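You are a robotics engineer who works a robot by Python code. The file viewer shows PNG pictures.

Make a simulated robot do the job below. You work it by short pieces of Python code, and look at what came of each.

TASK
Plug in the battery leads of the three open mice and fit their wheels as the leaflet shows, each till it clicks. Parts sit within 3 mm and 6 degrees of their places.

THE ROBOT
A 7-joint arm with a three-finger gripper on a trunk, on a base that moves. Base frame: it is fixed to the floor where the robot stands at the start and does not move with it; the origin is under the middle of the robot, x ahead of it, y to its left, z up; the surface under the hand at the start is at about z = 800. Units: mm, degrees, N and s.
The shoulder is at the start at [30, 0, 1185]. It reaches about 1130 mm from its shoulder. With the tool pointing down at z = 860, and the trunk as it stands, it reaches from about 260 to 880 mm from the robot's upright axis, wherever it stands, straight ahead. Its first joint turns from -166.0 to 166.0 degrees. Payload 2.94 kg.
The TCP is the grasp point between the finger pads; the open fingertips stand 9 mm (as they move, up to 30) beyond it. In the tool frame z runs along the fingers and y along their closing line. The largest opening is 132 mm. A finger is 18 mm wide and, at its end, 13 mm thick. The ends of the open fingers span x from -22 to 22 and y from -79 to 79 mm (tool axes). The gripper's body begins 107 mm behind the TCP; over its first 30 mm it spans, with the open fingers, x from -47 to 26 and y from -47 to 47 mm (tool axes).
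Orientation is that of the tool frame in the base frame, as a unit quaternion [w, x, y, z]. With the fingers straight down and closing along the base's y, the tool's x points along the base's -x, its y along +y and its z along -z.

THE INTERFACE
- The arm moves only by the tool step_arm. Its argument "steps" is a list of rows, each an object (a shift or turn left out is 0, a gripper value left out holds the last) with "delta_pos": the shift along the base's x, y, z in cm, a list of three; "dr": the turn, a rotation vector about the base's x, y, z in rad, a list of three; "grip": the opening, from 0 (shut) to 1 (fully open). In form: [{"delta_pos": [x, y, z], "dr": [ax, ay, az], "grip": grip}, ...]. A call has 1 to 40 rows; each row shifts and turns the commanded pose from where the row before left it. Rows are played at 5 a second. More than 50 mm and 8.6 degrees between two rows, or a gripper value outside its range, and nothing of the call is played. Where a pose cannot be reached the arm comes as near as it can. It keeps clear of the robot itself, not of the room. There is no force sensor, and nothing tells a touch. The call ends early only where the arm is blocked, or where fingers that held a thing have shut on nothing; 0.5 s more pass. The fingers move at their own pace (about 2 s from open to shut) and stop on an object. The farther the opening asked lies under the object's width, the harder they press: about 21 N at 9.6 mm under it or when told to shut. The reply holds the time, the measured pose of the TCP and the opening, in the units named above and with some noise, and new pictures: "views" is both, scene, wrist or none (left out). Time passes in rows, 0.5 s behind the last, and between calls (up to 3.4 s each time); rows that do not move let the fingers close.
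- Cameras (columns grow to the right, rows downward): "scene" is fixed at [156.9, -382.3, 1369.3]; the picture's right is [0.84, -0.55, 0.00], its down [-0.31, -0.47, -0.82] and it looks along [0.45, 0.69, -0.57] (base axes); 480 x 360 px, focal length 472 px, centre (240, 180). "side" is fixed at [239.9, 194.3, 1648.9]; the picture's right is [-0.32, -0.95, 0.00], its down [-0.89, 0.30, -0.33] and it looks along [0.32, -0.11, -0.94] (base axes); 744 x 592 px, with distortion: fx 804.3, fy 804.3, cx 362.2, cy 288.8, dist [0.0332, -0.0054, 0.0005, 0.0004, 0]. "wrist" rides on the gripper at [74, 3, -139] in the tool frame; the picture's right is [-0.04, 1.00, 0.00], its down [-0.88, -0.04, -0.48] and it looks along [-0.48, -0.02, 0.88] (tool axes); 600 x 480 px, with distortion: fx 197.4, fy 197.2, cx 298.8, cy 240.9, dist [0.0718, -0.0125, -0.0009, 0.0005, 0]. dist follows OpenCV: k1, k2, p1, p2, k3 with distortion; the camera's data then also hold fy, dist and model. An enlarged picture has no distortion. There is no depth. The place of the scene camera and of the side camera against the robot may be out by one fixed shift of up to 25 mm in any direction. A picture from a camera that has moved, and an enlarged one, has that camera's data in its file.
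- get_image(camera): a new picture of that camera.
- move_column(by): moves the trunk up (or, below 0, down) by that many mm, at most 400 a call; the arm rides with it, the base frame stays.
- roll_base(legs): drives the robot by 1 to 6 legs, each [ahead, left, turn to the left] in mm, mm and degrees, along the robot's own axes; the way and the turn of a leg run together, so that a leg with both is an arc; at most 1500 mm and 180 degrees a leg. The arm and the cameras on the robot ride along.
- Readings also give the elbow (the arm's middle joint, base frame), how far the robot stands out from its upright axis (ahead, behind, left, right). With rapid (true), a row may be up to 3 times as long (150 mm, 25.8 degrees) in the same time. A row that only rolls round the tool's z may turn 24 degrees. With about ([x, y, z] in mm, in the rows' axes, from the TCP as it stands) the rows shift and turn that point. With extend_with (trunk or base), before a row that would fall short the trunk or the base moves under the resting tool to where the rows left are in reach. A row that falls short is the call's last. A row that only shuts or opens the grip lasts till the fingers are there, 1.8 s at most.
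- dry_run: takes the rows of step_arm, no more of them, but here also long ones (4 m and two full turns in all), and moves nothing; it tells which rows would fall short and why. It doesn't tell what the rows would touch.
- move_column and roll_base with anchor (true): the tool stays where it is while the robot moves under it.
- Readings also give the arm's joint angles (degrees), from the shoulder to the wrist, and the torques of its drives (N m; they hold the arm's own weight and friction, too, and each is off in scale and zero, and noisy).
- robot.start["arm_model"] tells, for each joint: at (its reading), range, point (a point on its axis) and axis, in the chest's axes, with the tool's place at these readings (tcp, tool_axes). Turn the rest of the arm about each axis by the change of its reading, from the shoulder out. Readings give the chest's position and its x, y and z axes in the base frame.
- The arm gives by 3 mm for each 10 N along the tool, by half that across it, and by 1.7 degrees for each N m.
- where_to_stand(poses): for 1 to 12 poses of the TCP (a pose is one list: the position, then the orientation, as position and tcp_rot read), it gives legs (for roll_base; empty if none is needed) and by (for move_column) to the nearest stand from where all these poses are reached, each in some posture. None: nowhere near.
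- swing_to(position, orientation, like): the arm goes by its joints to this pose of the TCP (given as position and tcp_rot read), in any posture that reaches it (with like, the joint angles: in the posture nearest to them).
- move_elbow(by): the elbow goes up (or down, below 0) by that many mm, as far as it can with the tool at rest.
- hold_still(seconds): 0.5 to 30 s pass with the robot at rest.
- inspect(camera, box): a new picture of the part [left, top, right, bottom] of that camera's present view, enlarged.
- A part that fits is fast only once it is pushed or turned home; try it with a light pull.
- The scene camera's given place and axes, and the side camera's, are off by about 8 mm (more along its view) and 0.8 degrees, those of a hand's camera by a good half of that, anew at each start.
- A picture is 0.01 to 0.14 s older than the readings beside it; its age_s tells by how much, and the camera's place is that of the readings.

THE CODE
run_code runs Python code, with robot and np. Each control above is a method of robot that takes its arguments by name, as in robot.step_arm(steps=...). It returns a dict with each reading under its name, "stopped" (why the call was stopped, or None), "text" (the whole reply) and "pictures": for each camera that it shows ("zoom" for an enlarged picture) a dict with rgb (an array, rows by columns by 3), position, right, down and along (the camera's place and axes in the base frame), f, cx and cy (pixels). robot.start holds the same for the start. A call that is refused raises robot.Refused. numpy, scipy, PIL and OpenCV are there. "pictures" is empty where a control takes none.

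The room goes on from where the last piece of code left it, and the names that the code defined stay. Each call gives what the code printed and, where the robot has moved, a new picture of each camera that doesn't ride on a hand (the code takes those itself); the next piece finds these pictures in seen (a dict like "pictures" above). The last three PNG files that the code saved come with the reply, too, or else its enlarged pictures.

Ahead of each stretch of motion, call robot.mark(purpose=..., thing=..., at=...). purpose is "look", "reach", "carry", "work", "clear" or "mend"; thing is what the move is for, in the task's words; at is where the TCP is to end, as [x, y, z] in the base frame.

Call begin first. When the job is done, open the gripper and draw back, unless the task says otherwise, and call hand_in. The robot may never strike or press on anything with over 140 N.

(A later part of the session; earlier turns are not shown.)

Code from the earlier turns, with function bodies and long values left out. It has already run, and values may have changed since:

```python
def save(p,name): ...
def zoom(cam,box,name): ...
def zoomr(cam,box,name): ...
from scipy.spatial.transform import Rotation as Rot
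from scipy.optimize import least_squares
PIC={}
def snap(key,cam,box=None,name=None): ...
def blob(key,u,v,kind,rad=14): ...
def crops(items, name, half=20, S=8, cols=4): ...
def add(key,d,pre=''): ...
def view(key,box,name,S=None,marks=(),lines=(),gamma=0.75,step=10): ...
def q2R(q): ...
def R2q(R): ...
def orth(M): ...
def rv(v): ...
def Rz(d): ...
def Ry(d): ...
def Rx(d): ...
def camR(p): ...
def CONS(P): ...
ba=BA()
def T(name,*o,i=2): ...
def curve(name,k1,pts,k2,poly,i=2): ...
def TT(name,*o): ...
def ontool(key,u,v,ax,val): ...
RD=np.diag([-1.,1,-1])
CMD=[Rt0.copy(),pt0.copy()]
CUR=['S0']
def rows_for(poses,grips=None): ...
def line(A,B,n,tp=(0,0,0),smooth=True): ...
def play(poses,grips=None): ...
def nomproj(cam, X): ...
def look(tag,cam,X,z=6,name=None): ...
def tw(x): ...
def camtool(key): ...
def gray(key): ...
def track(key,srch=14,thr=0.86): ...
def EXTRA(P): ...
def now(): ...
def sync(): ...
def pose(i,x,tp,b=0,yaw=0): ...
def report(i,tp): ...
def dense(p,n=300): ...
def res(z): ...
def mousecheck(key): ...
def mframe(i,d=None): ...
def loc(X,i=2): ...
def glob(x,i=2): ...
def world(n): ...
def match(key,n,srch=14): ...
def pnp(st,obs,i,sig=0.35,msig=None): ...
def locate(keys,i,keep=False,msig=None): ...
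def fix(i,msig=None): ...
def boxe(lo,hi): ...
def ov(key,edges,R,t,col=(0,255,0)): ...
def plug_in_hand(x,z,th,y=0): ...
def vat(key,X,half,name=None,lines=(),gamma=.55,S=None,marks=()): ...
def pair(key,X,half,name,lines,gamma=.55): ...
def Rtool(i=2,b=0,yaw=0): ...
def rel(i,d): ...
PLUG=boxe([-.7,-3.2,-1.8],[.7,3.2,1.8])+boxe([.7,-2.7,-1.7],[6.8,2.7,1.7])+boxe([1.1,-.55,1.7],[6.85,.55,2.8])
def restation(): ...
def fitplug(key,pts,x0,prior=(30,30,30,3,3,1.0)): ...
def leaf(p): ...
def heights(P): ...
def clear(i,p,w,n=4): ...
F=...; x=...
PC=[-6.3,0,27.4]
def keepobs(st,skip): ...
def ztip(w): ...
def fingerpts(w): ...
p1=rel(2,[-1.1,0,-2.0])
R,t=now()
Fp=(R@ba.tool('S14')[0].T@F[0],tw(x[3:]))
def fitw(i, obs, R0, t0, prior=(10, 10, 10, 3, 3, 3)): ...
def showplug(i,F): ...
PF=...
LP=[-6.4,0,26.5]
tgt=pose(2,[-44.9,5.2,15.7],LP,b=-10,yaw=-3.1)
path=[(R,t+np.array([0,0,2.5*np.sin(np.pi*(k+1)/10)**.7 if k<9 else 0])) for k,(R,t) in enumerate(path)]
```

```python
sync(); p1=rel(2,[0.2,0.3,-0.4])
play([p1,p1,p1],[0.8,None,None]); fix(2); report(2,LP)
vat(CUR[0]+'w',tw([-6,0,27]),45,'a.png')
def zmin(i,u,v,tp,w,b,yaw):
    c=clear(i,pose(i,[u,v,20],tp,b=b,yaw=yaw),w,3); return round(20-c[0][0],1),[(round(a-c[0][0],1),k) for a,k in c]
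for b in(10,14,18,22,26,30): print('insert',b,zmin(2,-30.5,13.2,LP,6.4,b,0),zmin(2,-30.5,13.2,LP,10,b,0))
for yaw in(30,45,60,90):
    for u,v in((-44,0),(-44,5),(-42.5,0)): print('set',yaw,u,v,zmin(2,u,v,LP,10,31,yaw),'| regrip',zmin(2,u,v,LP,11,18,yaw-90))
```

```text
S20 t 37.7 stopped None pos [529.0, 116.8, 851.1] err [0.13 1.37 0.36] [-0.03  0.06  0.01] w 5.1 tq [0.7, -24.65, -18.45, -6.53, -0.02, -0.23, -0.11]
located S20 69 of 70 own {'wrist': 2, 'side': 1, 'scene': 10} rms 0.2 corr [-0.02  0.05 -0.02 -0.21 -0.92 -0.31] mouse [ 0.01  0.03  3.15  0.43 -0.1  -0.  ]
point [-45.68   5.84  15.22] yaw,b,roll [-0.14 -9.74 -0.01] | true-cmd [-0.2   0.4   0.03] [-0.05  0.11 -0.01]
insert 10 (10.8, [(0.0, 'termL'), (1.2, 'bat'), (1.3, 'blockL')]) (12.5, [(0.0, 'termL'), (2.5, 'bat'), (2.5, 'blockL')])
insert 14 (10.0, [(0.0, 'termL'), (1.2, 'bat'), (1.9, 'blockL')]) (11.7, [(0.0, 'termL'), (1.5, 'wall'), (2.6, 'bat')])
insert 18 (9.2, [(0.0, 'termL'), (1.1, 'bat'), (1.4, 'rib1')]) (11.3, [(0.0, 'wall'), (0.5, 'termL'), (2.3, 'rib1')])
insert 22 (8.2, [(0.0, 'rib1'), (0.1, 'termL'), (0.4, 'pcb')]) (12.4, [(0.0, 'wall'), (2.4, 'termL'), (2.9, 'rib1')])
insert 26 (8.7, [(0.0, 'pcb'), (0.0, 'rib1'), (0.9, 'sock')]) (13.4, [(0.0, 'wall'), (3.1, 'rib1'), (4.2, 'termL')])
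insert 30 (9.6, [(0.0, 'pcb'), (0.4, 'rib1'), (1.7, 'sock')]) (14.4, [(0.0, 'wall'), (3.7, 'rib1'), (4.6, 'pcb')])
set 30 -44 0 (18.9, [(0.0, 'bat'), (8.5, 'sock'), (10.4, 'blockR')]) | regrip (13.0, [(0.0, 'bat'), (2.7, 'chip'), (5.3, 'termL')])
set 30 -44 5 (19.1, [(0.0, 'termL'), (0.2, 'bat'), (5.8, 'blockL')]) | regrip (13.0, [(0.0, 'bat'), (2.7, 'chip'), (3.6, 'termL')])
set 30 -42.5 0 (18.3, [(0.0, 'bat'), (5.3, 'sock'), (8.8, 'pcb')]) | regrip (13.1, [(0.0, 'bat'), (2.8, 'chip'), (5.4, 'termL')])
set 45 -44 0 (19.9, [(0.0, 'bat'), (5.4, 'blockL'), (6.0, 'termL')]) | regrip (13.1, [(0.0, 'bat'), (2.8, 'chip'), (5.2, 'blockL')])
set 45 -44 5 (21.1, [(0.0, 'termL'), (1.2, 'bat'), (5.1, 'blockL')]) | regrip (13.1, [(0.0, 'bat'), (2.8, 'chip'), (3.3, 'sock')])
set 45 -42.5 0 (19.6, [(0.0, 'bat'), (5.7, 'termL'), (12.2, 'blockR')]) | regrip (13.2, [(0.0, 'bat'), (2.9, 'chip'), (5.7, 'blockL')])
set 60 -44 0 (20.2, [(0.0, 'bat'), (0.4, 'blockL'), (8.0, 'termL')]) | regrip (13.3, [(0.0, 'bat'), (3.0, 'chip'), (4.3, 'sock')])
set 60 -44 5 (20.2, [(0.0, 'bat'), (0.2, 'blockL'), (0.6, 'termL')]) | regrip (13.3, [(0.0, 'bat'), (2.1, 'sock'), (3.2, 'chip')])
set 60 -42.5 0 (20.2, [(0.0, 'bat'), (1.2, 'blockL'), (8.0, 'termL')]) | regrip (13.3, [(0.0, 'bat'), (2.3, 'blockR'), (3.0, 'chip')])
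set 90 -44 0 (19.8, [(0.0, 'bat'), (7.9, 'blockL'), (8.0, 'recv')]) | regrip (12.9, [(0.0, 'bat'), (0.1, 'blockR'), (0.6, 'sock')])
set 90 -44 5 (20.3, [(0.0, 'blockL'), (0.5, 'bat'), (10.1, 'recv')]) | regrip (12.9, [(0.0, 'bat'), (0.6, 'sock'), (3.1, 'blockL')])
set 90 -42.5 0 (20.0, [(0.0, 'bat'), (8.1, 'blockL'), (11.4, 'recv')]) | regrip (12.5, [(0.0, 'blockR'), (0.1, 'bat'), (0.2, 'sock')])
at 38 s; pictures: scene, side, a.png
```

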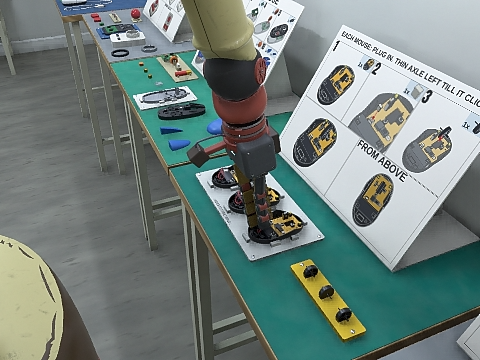

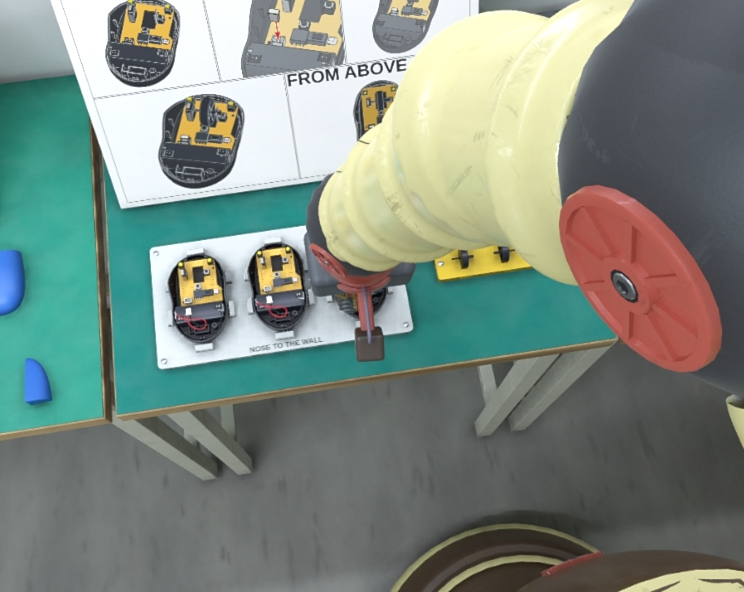

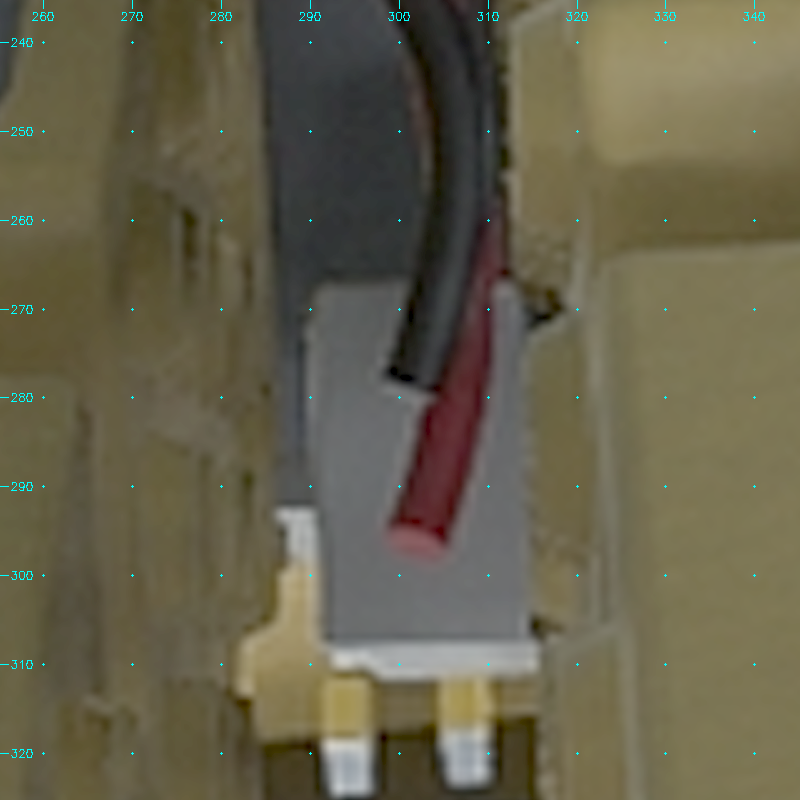

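```python
restation(); fix(2); k=CUR[0]+'w'
R,t=now(); 
x,F=fitplug(k,[((-.7,-3.2,1.8),(289.5,267)),((-.7,3.2,1.8),(291,308)),((-.7,3.2,-1.8),(315.3,307))],[90,59,0,-6,0.5,25.0],prior=(2,2,2,3,3,.3))
INH=(R.T@F[0],x[3:].copy())
def held():
    R,t=now(); return R@INH[0],t+R@INH[1]
for yaw in(0,10,20):
    for u,v in((-44,2),(-43.5,2)): print('set',yaw,u,v,zmin(2,u,v,LP,11,31,yaw),'| regrip',zmin(2,u,v,LP,6.4,21,yaw-90))
pair(k,tw(PC),45,'c.png',ov(k,PLUG,*held()))
TIP=INH[1]+6.8*INH[0][:,0]
sync(); tgt=pose(2,[-44,2,13.5],TIP,b=31,yaw=10); up=rel(2,[0,0,3]); path=line(up,tgt,9,TIP)
path=[(R,t+np.array([0,0,1.5*np.sin(np.pi*(j+1)/9)])) for j,(R,t) in enumerate(path)]
print([clear(2,p,4.7,1) for p in path])
robot.mark(purpose='carry',thing='battery lead plug of the right mouse',at=tgt[1].tolist())
play([up]+path); fix(2); report(2,TIP); print(clear(2,now(),11)); showplug(2,held())
pair(CUR[0]+'w',tw(PC),45,'a.png',ov(CUR[0]+'w',PLUG,*held())); pair(CUR[0]+'s',tw(PC),45,'b.png',ov(CUR[0]+'s',PLUG,*held()))
```

```text
located S21 70 of 70 own {'wrist': 2, 'side': 1, 'scene': 10} rms 0.19 corr [-0.01 -0.01  0.   -0.01 -0.    0.01] mouse [ 0.01  0.03  3.15  0.43 -0.1  -0.  ]
plug roll,th,yaw,x,y,z [89.9  58.45  0.02 -6.31  0.34 25.01] res 0.4022423787063758
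set 0 -44 2 (15.2, [(0.0, 'sock'), (0.5, 'bat'), (4.9, 'pcb')]) | regrip (16.0, [(0.0, 'bat'), (6.8, 'chip'), (8.4, 'pcb')])
set 0 -43.5 2 (15.2, [(0.0, 'sock'), (0.8, 'bat'), (4.9, 'pcb')]) | regrip (15.8, [(0.0, 'bat'), (6.6, 'chip'), (8.2, 'pcb')])
set 10 -44 2 (16.1, [(0.0, 'bat'), (1.0, 'sock'), (5.8, 'pcb')]) | regrip (15.0, [(0.0, 'bat'), (4.8, 'chip'), (7.4, 'pcb')])
set 10 -43.5 2 (15.8, [(0.0, 'bat'), (0.7, 'sock'), (5.5, 'pcb')]) | regrip (14.0, [(0.0, 'bat'), (3.8, 'chip'), (6.4, 'pcb')])
set 20 -44 2 (17.7, [(0.0, 'bat'), (4.7, 'sock'), (8.1, 'pcb')]) | regrip (12.8, [(0.0, 'bat'), (2.3, 'chip'), (5.2, 'pcb')])
set 20 -43.5 2 (17.3, [(0.0, 'bat'), (3.4, 'sock'), (7.2, 'pcb')]) | regrip (12.8, [(0.0, 'bat'), (2.2, 'chip'), (5.2, 'pcb')])
[[(5.7, 'blockL')], [(6.9, 'blockL')], [(7.8, 'bat')], [(8.1, 'bat')], [(7.8, 'bat')], [(6.8, 'bat')], [(5.6, 'bat')], [(4.4, 'bat')], [(3.6, 'bat')]]
S22 t 40.1 stopped None pos [548.5, 108.0, 855.5] err [ 0.42 -2.18 -0.02] [ 0.26 -0.11 -0.1 ] w 5.1 tq [0.07, -33.68, -21.61, -8.06, 0.03, 1.19, -0.02]
located S22 64 of 65 own {'wrist': 4, 'side': 5, 'scene': 6} rms 0.21 corr [ 0.11  0.03 -0.01 -0.61  1.27  0.33] mouse [ 0.06  0.06  3.14  0.46 -0.08  0.01]
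point [-44.1    1.29  13.77] yaw,b,roll [13.25 30.9   0.43] | true-cmd [-0.03 -0.71  0.29] [ 0.37 -0.08 -0.11]
[(2.8, 'bat'), (4.9, 'sock'), (8.3, 'blockR'), (9.0, 'pcb')]
flange [-44.18   1.24  20.57] mid [-44.15   1.26  17.52] tip [-44.1    1.29  13.77] axis [ 0.01  0.01 -1.  ] psi 89.2 rib [ 0.17 -0.98 -0.01]
at 40 s; pictures: scene, side, c.png, a.png, b.png
```

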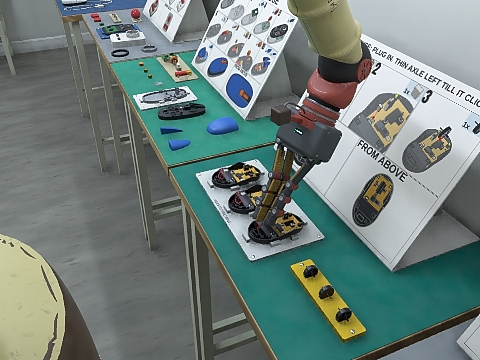

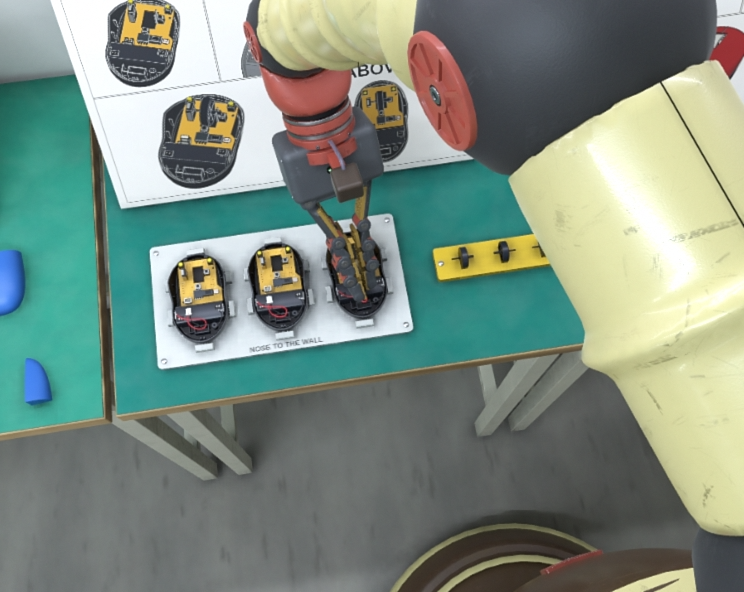

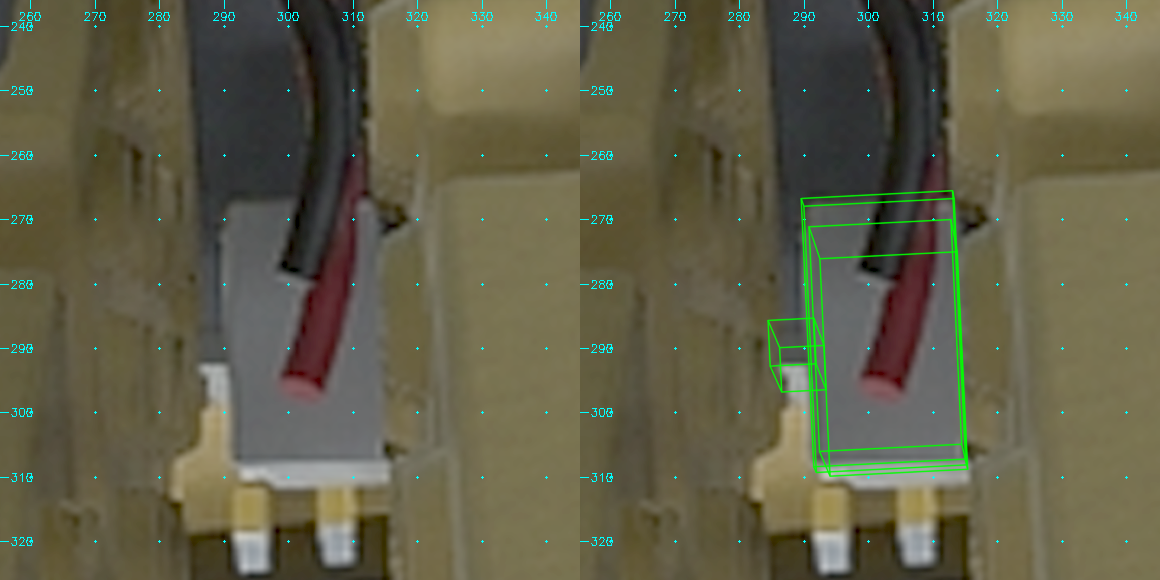

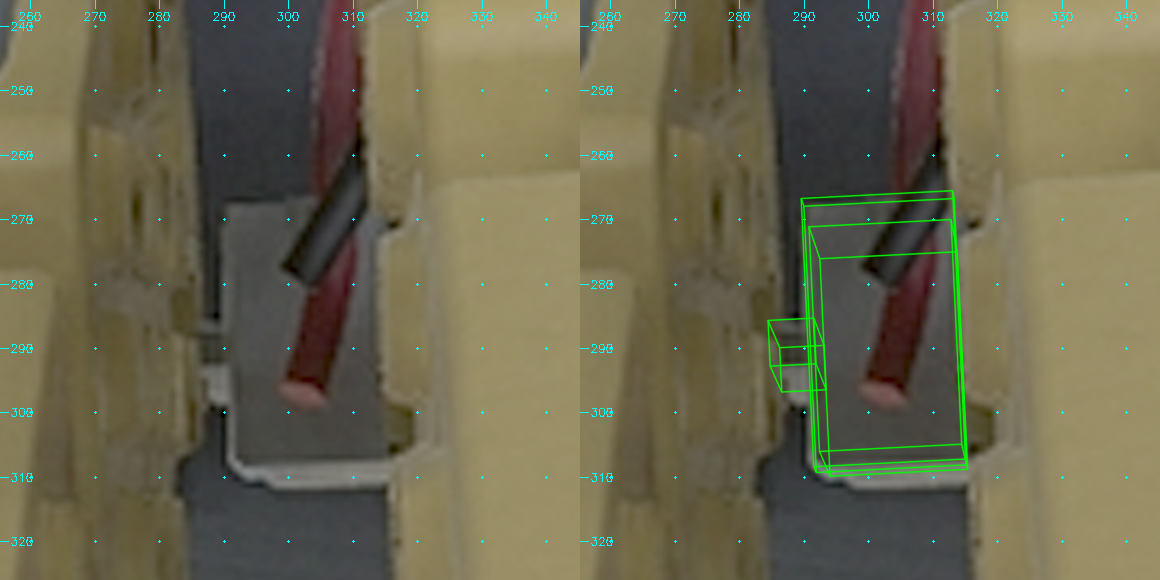

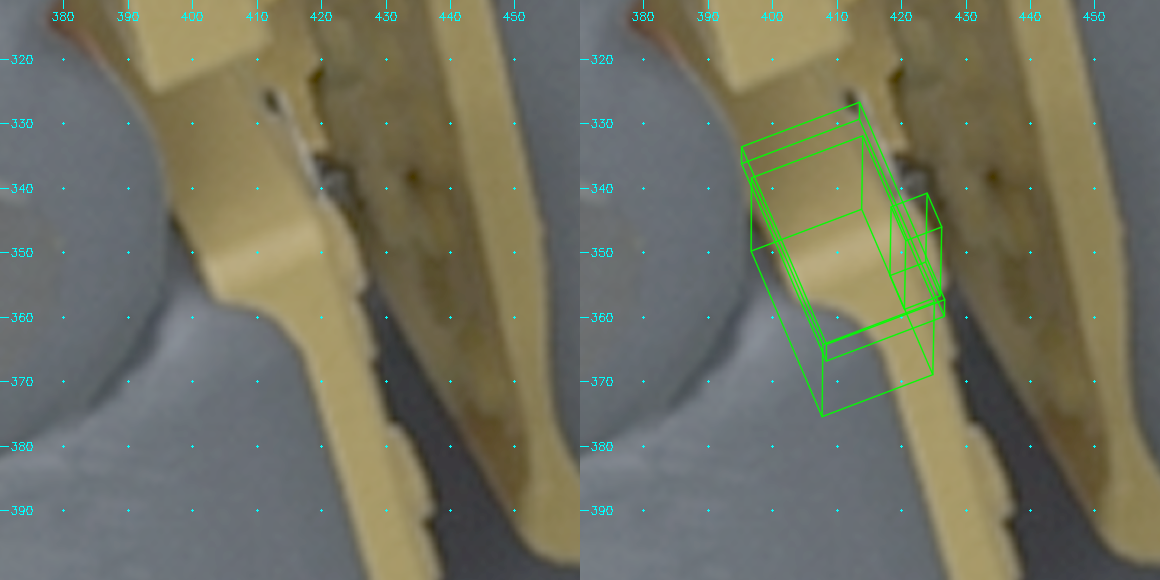

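```python
sync(); tgt=pose(2,[-43.9,1.5,11.6],TIP,b=33,yaw=10); print(clear(2,tgt,12))
play(line(CMD,tgt,3,TIP)+[tgt,tgt,tgt],[None]*4+[13,None]); fix(2); report(2,TIP); print(clear(2,now(),13)); PF=held()
pair(CUR[0]+'w',tw(PC),45,'a.png',ov(CUR[0]+'w',PLUG,*held())); pair(CUR[0]+'s',tw(PC),45,'b.png',ov(CUR[0]+'s',PLUG,*held()))
save(PIC[CUR[0]+'s'],'c.png')
```

```text
[(0.1, 'bat'), (2.2, 'sock'), (5.8, 'blockR'), (6.4, 'pcb')]
S23 t 41.8 stopped None pos [551.5, 109.5, 853.5] err [ 2.25 -0.24  0.13] [-0.15 -0.23 -0.08] w 12.8 tq [0.8, -34.65, -20.58, -7.63, 0.13, 1.36, 0.02]
located S23 79 of 79 own {'wrist': 17, 'side': 8, 'scene': 5} rms 0.21 corr [ 0.07  0.01 -0.01 -1.04  0.74 -0.06] mouse [ 0.02  0.05  1.7  -0.83  0.28 -0.01]
point [-41.4    1.4   11.66] yaw,b,roll [12.99 32.78 -0.1 ] | true-cmd [1.24 0.69 0.03] [-0.07 -0.23 -0.09]
[(1.4, 'bat'), (1.4, 'sock'), (6.3, 'pcb'), (6.6, 'blockR')]
at 42 s; pictures: scene, side, a.png, b.png, c.png
```

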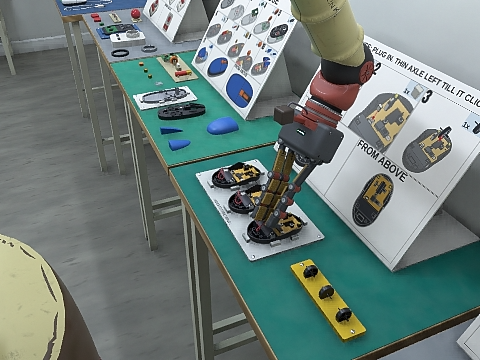

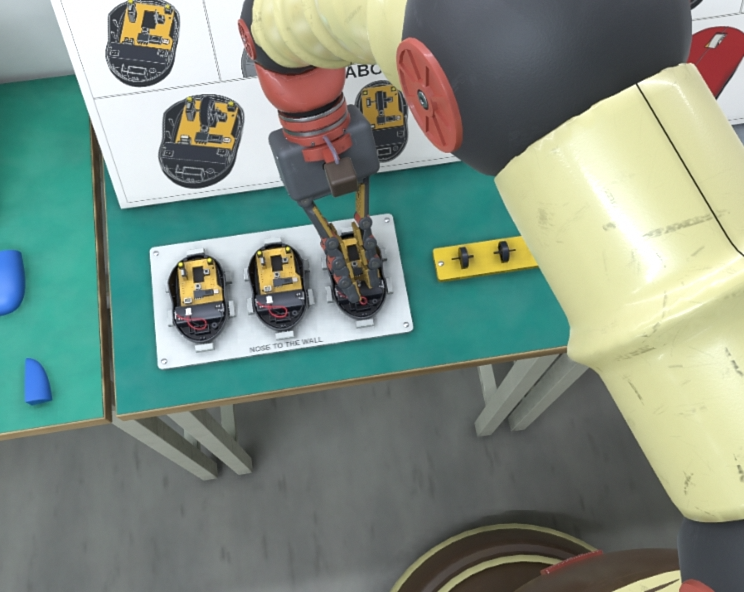

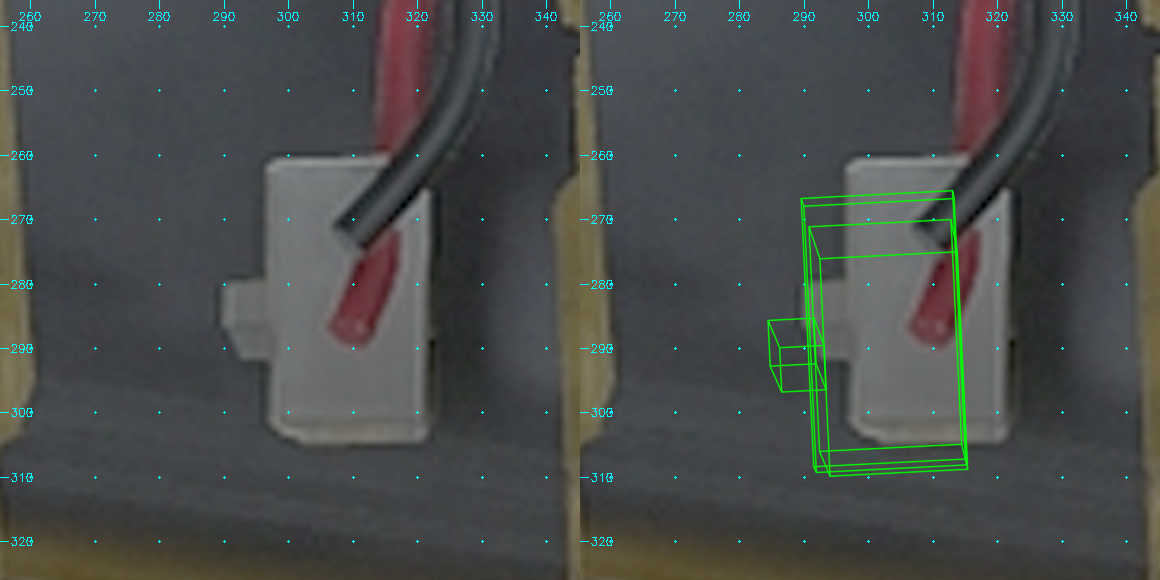

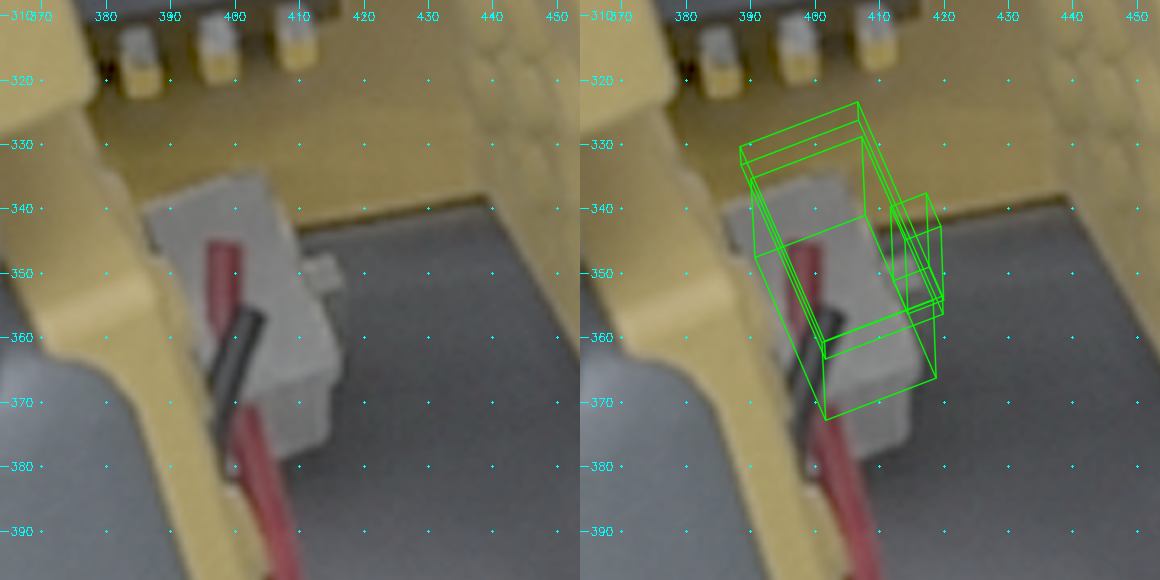

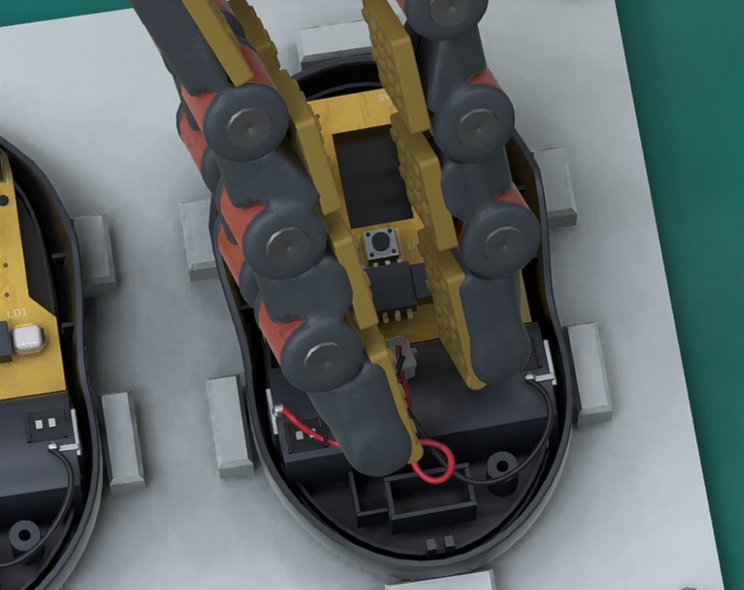

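```python
_h=heights
def heights(P):
    out=_h(P); u,v=P[:,0],P[:,1]
    out['bat']=np.where((abs(u+47.35)<10.4)&(v>-24.5)&(v<27),np.interp(abs(u+47.35),[0,7,9.35,10.4],[10,10,9.4,6.5]),-99); return out
PF=fitw(2,{'S23w':[((-.7,-3.2,1.8),(296.5,260.3)),((-.7,3.2,1.8),(297,301.7)),((-.7,3.2,-1.8),(322,301.3)),((6.8,2.7,1.7),(301,304.8)),((1.1,-.55,2.8),(289.5,280)),((6.85,.55,2.8),(293,292))],
 'S23s':[((-.7,3.2,1.8),(404,333.5)),((-.7,3.2,-1.8),(385.5,340)),((-.7,-3.2,1.8),(416.5,363.5)),((6.8,-2.7,1.7),(414.5,375.5)),((1.1,.55,2.8),(415,347))]},*PF)
def plugyaw(i,F):
    M=mframe(i)[0].T@F[0]; l=M[:,1]; return np.degrees(np.arctan2(-l[0],l[1]))
print(plugyaw(2,PF))
def griprot(F,th): return F[0]@Ry(-th)@RD   # tool rotation holding plug by its sides at in-hand angle th
sync(); R3=griprot(PF,69); G=PF[1]+1.3*PF[0][:,0]; LP=[-6.4,0,26.7]
g3=(R3,G-R3@np.array(LP)); print(clear(2,g3,12),clear(2,g3,6.4),Rot.from_matrix(ba.mouse(2)[0].T@R3@RD).as_euler('ZYX',degrees=True))
hov=(R3,g3[1]+[0,0,9]); up=rel(2,[-1,0,12])
path=line(CMD,up,3,smooth=False)+[(R,t+np.array([0,0,4*np.sin(np.pi*(j+1)/18)])) for j,(R,t) in enumerate(line(up,hov,18,LP))]
print(min(clear(2,p,13,1) for p in path),robot.dry_run(steps=rows_for(path))['text'],leaf(hov))
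robot.mark(purpose='reach',thing='battery lead plug of the right mouse',at=g3[1].tolist())
play(path); fix(2); report(2,LP)
pair(CUR[0]+'w',PF[1],45,'a.png',ov(CUR[0]+'w',PLUG,*PF)); pair(CUR[0]+'s',PF[1],45,'b.png',ov(CUR[0]+'s',PLUG,*PF)); pair(CUR[0]+'c',PF[1],45,'c.png',ov(CUR[0]+'c',PLUG,*PF))
```

```text
flange [-42.51   2.19  16.99] mid [-42.49   2.23  13.95] tip [-42.47   2.27  10.2 ] axis [ 0.01  0.01 -1.  ] psi 89.2 rib [ 0.19 -0.98 -0.01]
maxres 1.4542928609741352
-79.14571275314196
[(2.3, 'bat'), (4.7, 'chip'), (7.7, 'pcb'), (12.3, 'recv')] [(2.8, 'bat'), (5.3, 'chip'), (8.2, 'pcb'), (10.7, 'termL')] [-77.28  21.66   0.45]
[(4.1, 'bat')] every row is in reach [256.0, 179.0, 205.0, 251.0]
S24 t 46.6 stopped None pos [540.5, 105.7, 861.6] err [-0.61 -1.37 -0.8 ] [0.18 0.29 0.27] w 12.8 tq [0.16, -27.2, -19.85, -6.58, 0.45, 0.56, -0.15]
located S24 87 of 87 own {'wrist': 13, 'side': 6, 'scene': 7} rms 0.21 corr [-0.01  0.02 -0.04 -0.34  0.37  0.09] mouse [ 0.05  0.06  1.7  -0.87  0.27  0.03]
point [-43.45   1.17  23.95] yaw,b,roll [-77.17  21.84   0.12] | true-cmd [-0.94 -1.09 -0.71] [0.16 0.31 0.23]
at 47 s; pictures: scene, side, a.png, b.png, c.png
```

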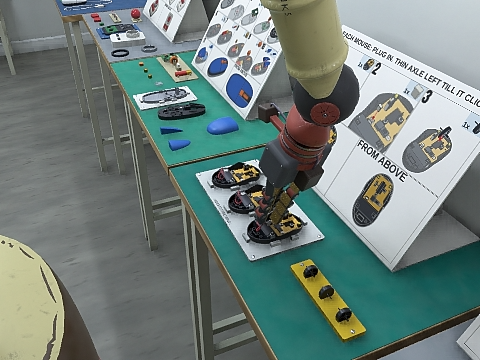

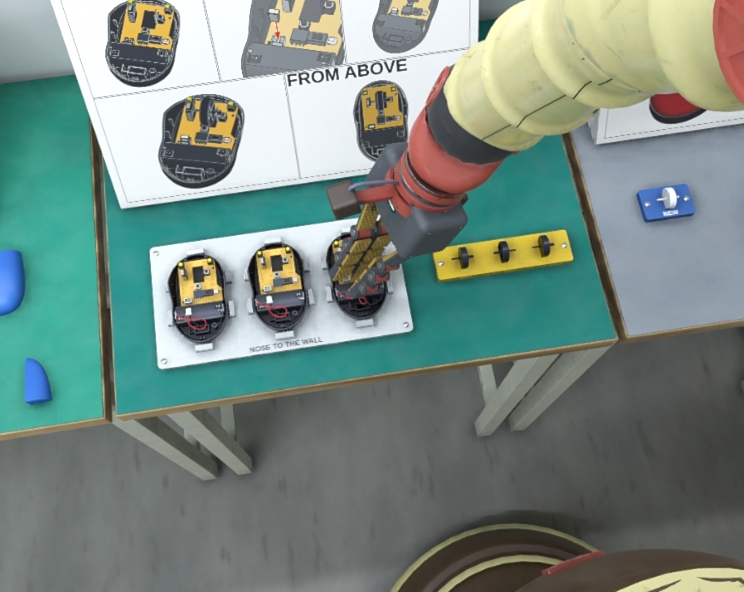

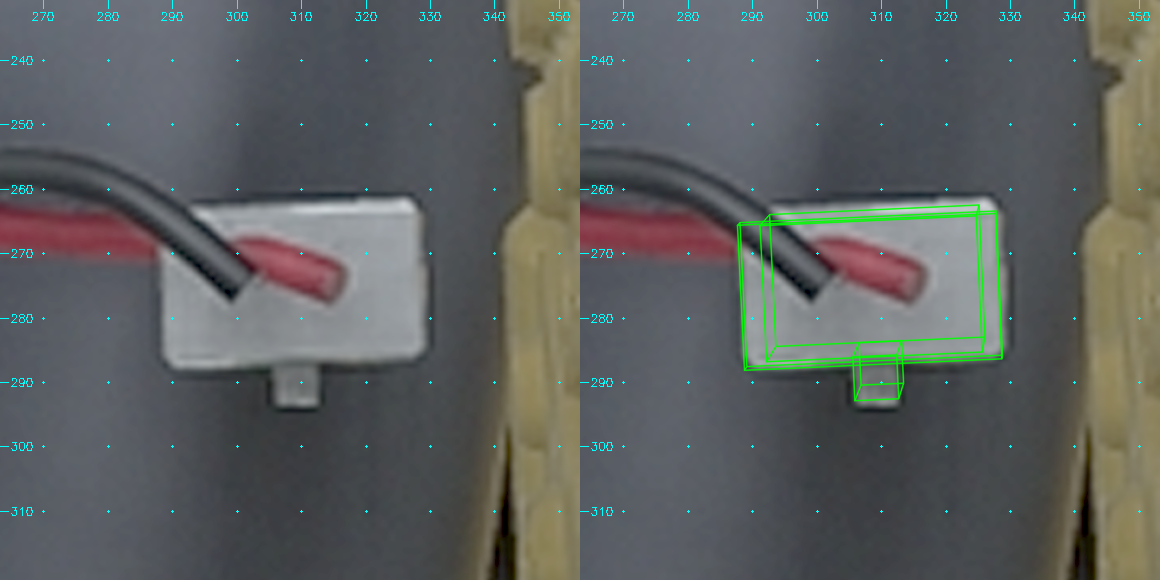

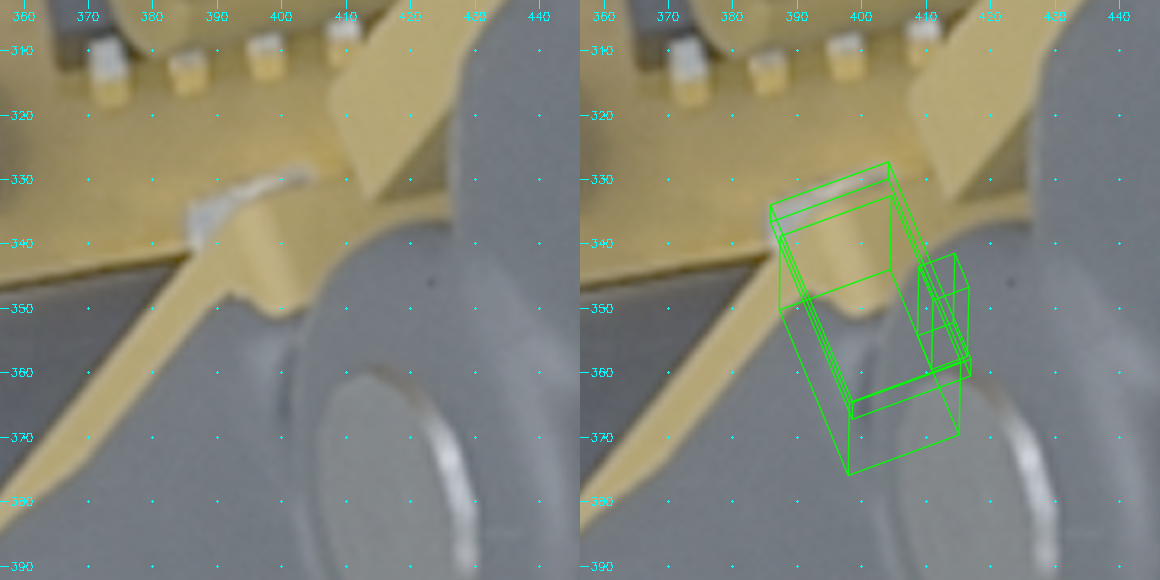

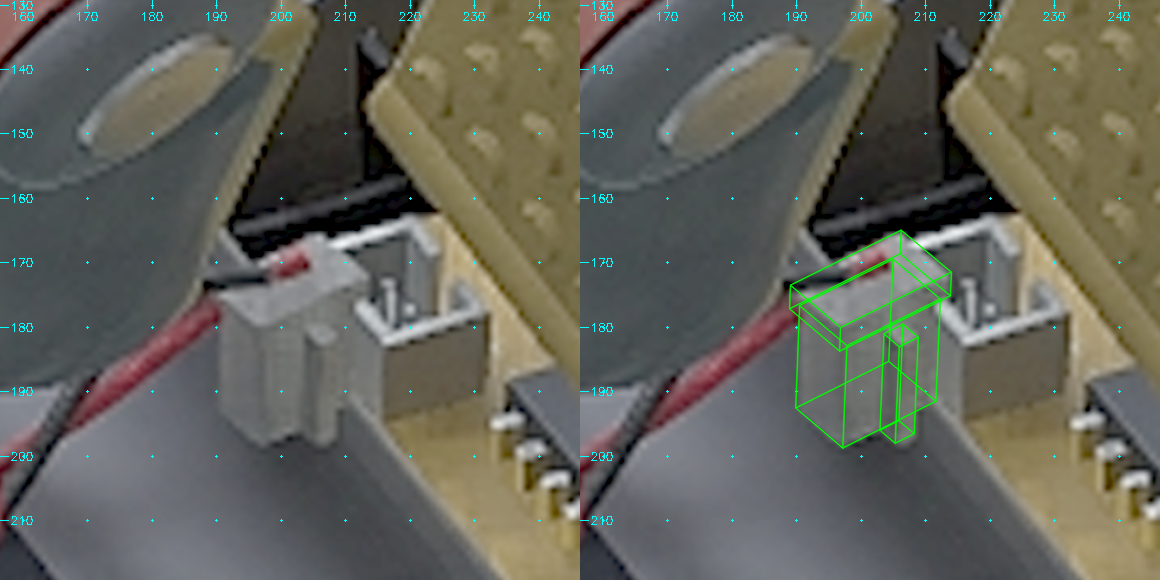

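```python
PLUG=boxe([-.7,-3.2,-1.9],[.7,3.2,1.9])+boxe([.7,-2.7,-1.8],[6.8,2.7,1.8])+boxe([1.1,-.55,1.8],[6.85,.55,2.95])
sync(); R,t=now(); G=PF[1]+1.5*PF[0][:,0]; g3=(R,G-R@np.array(LP))
play(line(CMD,g3,4)); fix(2); report(2,LP); R,t=now(); print('flange in tool',(PF[1]-t)@R)
pair(CUR[0]+'w',PF[1],55,'a.png',ov(CUR[0]+'w',PLUG,*PF)); pair(CUR[0]+'c',PF[1],45,'c.png',ov(CUR[0]+'c',PLUG,*PF))
```

```text
S25 t 47.8 stopped None pos [542.6, 108.1, 853.2] err [1.33 1.11 0.01] [ 0.01 -0.02  0.04] w 12.8 tq [0.3, -27.31, -19.07, -6.63, 0.38, 0.54, 0.03]
located S25 80 of 81 own {'wrist': 13, 'side': 6, 'scene': 7} rms 0.23 corr [-0.07  0.08 -0.04 -1.29 -0.19 -0.41] mouse [ 0.02  0.07  1.72 -0.84  0.29 -0.  ]
point [-42.6    3.1   15.08] yaw,b,roll [-77.2   21.79   0.06] | true-cmd [-0.14  0.88 -0.4 ] [-0.06  0.06 -0.  ]
flange in tool [-6.54 -0.07 24.6 ]
at 48 s; pictures: scene, side, a.png, c.png
```

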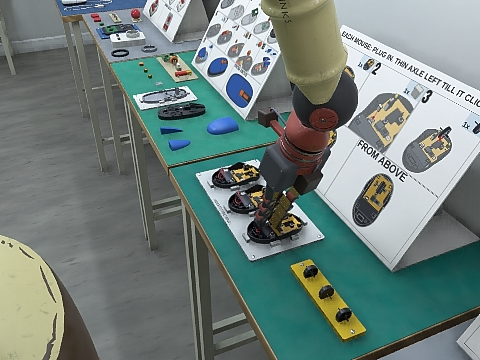

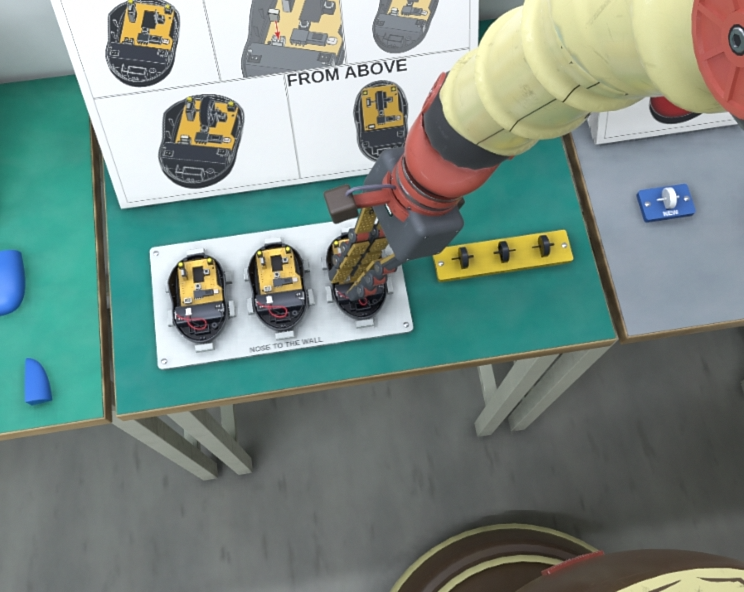

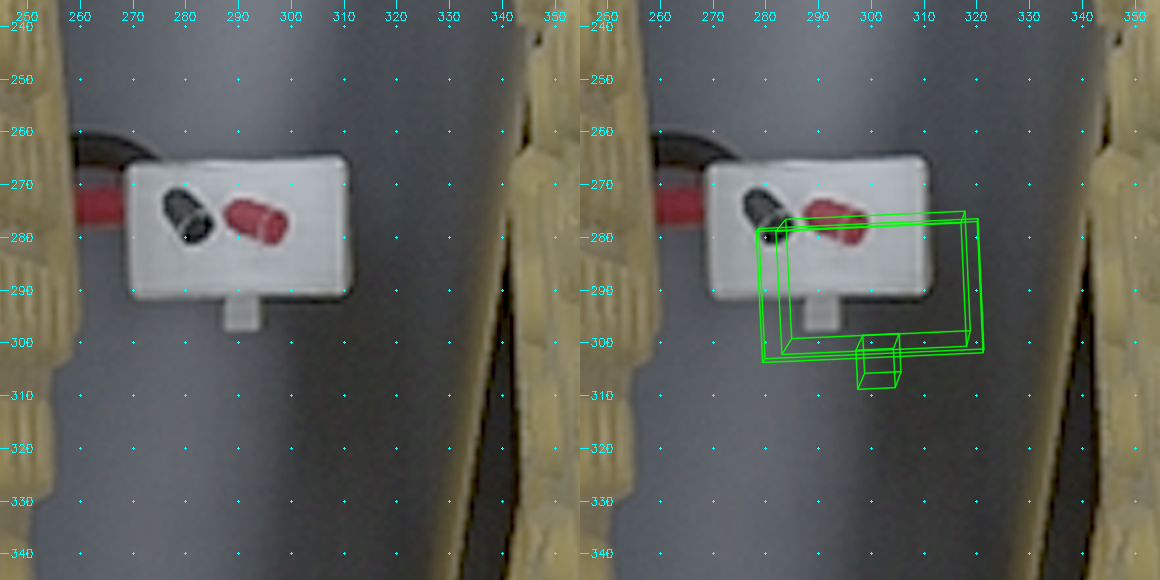

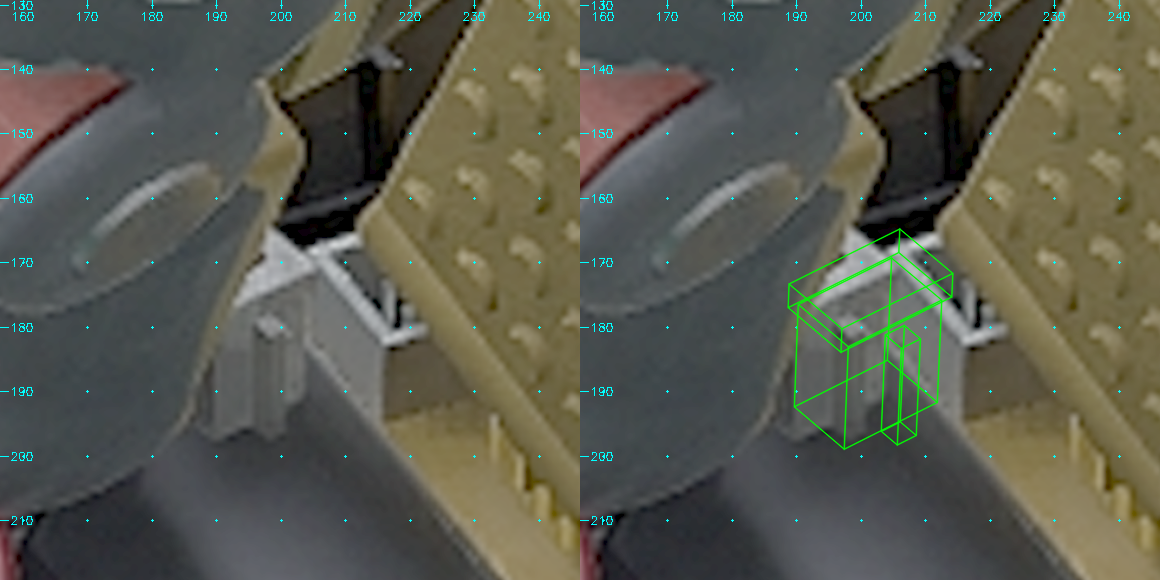

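```python
def top4(a,b,c,d):  # flange back face corners in wrist picture: upper-left, upper-right, lower-right, lower-left
    return [(P,q) for P,q in zip([(-.7,-3.2,-1.9),(-.7,3.2,-1.9),(-.7,3.2,1.9),(-.7,-3.2,1.9)],(a,b,c,d)) if q]
PF=fitw(2,{'S25w':top4((268.3,266.3),(310.7,264.7),(311.5,290.5),(269.3,291.8)),'S25c':[((-.7,3.2,1.9),(205.5,171)),((6.85,-.55,2.95),(198,197.5)),((6.8,-2.7,1.8),(189.8,197.8))]},*PF,prior=(1,1,2,3,3,.3))
sync(); R,t=now(); print((PF[1]-t)@R)
FL=np.array([-6.3,-0.7,24.9]); g3=(R,PF[1]-R@FL)
play(line(CMD,g3,2)); fix(2); report(2,LP); R,t=now(); print('flange in tool',(PF[1]-t)@R)
pair(CUR[0]+'w',PF[1],55,'a.png',ov(CUR[0]+'w',PLUG,*PF))
```

```text
flange [-44.22   3.77  16.74] mid [-44.18   3.79  13.69] tip [-44.14   3.81   9.94] axis [ 0.01  0.01 -1.  ] psi 89.2 rib [ 0.18 -0.98 -0.  ]
maxres 0.7974222950830097
[-4.88 -1.46 25.52]
S26 t 48.6 stopped None pos [541.0, 108.8, 854.6] err [ 0.54 -0.61  1.85] [ 0.07 -0.08  0.04] w 12.8 tq [0.02, -27.66, -19.9, -6.5, 0.51, 0.76, -0.03]
located S26 80 of 80 own {'wrist': 13, 'side': 4, 'scene': 6} rms 0.22 corr [-0.07  0.04 -0.07 -0.44  0.13 -0.95] mouse [ 0.04  0.08  1.72 -0.86  0.27  0.02]
point [-43.44   4.02  15.9 ] yaw,b,roll [-77.21  21.79   0.1 ] | true-cmd [ 0.19 -0.46  0.9 ] [-0.   -0.04 -0.03]
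flange in tool [-6.18 -0.79 25.91]
at 49 s; pictures: scene, side, a.png
```

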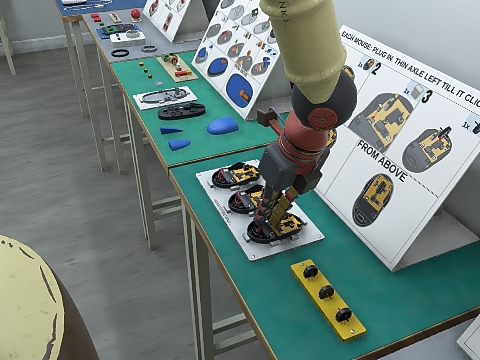

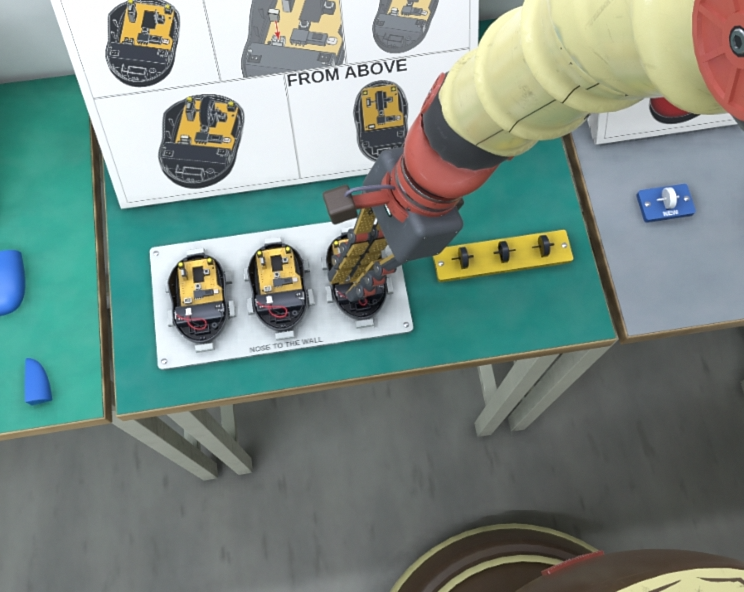

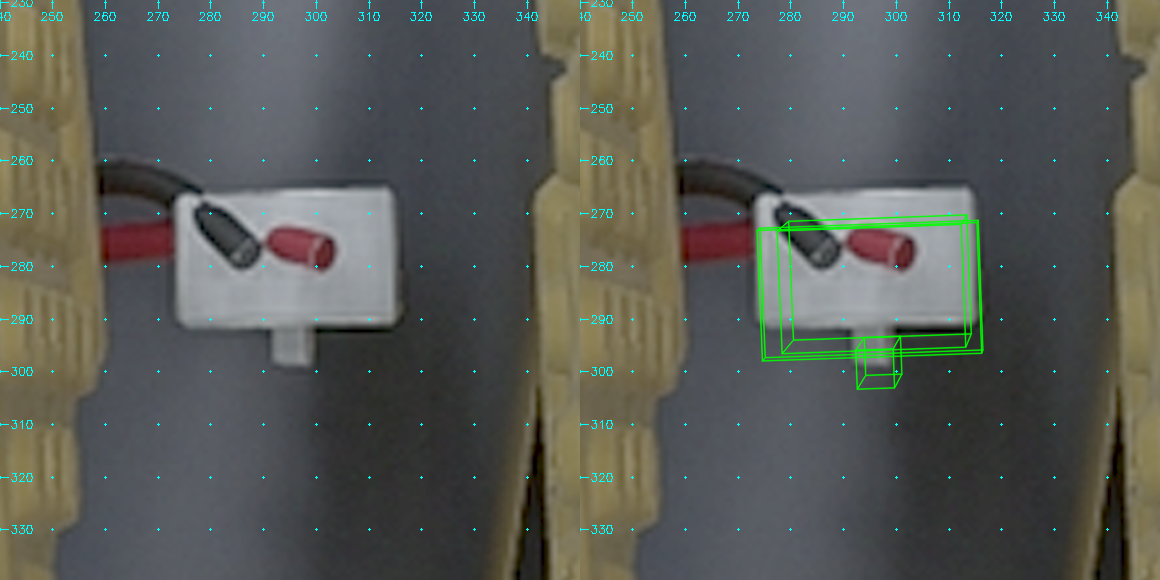

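```python
sync(); R,t=now(); hx=R[:,0]*[1,1,0]; hx/=np.linalg.norm(hx)
p1=(R,t+1.0*hx+[0,0,-0.8])
play([p1,p1,p1,p1],[None,1.8,None,None]); fix(2); report(2,LP)
pair(CUR[0]+'w',tw([-6,0,25]),45,'a.png',ov(CUR[0]+'w',PLUG,*plug_in_hand(-5.8,25,68))); pair(CUR[0]+'c',tw([-6,0,25]),45,'c.png',ov(CUR[0]+'c',PLUG,*plug_in_hand(-5.8,25,68)))
```

```text
S27 t 50.4 stopped None pos [540.0, 109.2, 853.2] err [-0.5  -0.73  0.35] [-0.09  0.11  0.1 ] w 6.3 tq [0.3, -27.25, -19.24, -6.3, 0.33, 0.6, -0.01]
located S27 87 of 88 own {'wrist': 15, 'side': 6, 'scene': 7} rms 0.23 corr [ 0.03 -0.04 -0.1   0.13  0.39 -0.16] mouse [ 0.02  0.04  1.7  -0.85  0.27  0.01]
point [-43.99   4.57  15.31] yaw,b,roll [-77.24  21.73   0.02] | true-cmd [-0.34 -0.44  0.19] [-0.07  0.07 -0.  ]
at 50 s; pictures: scene, side, a.png, c.png
```

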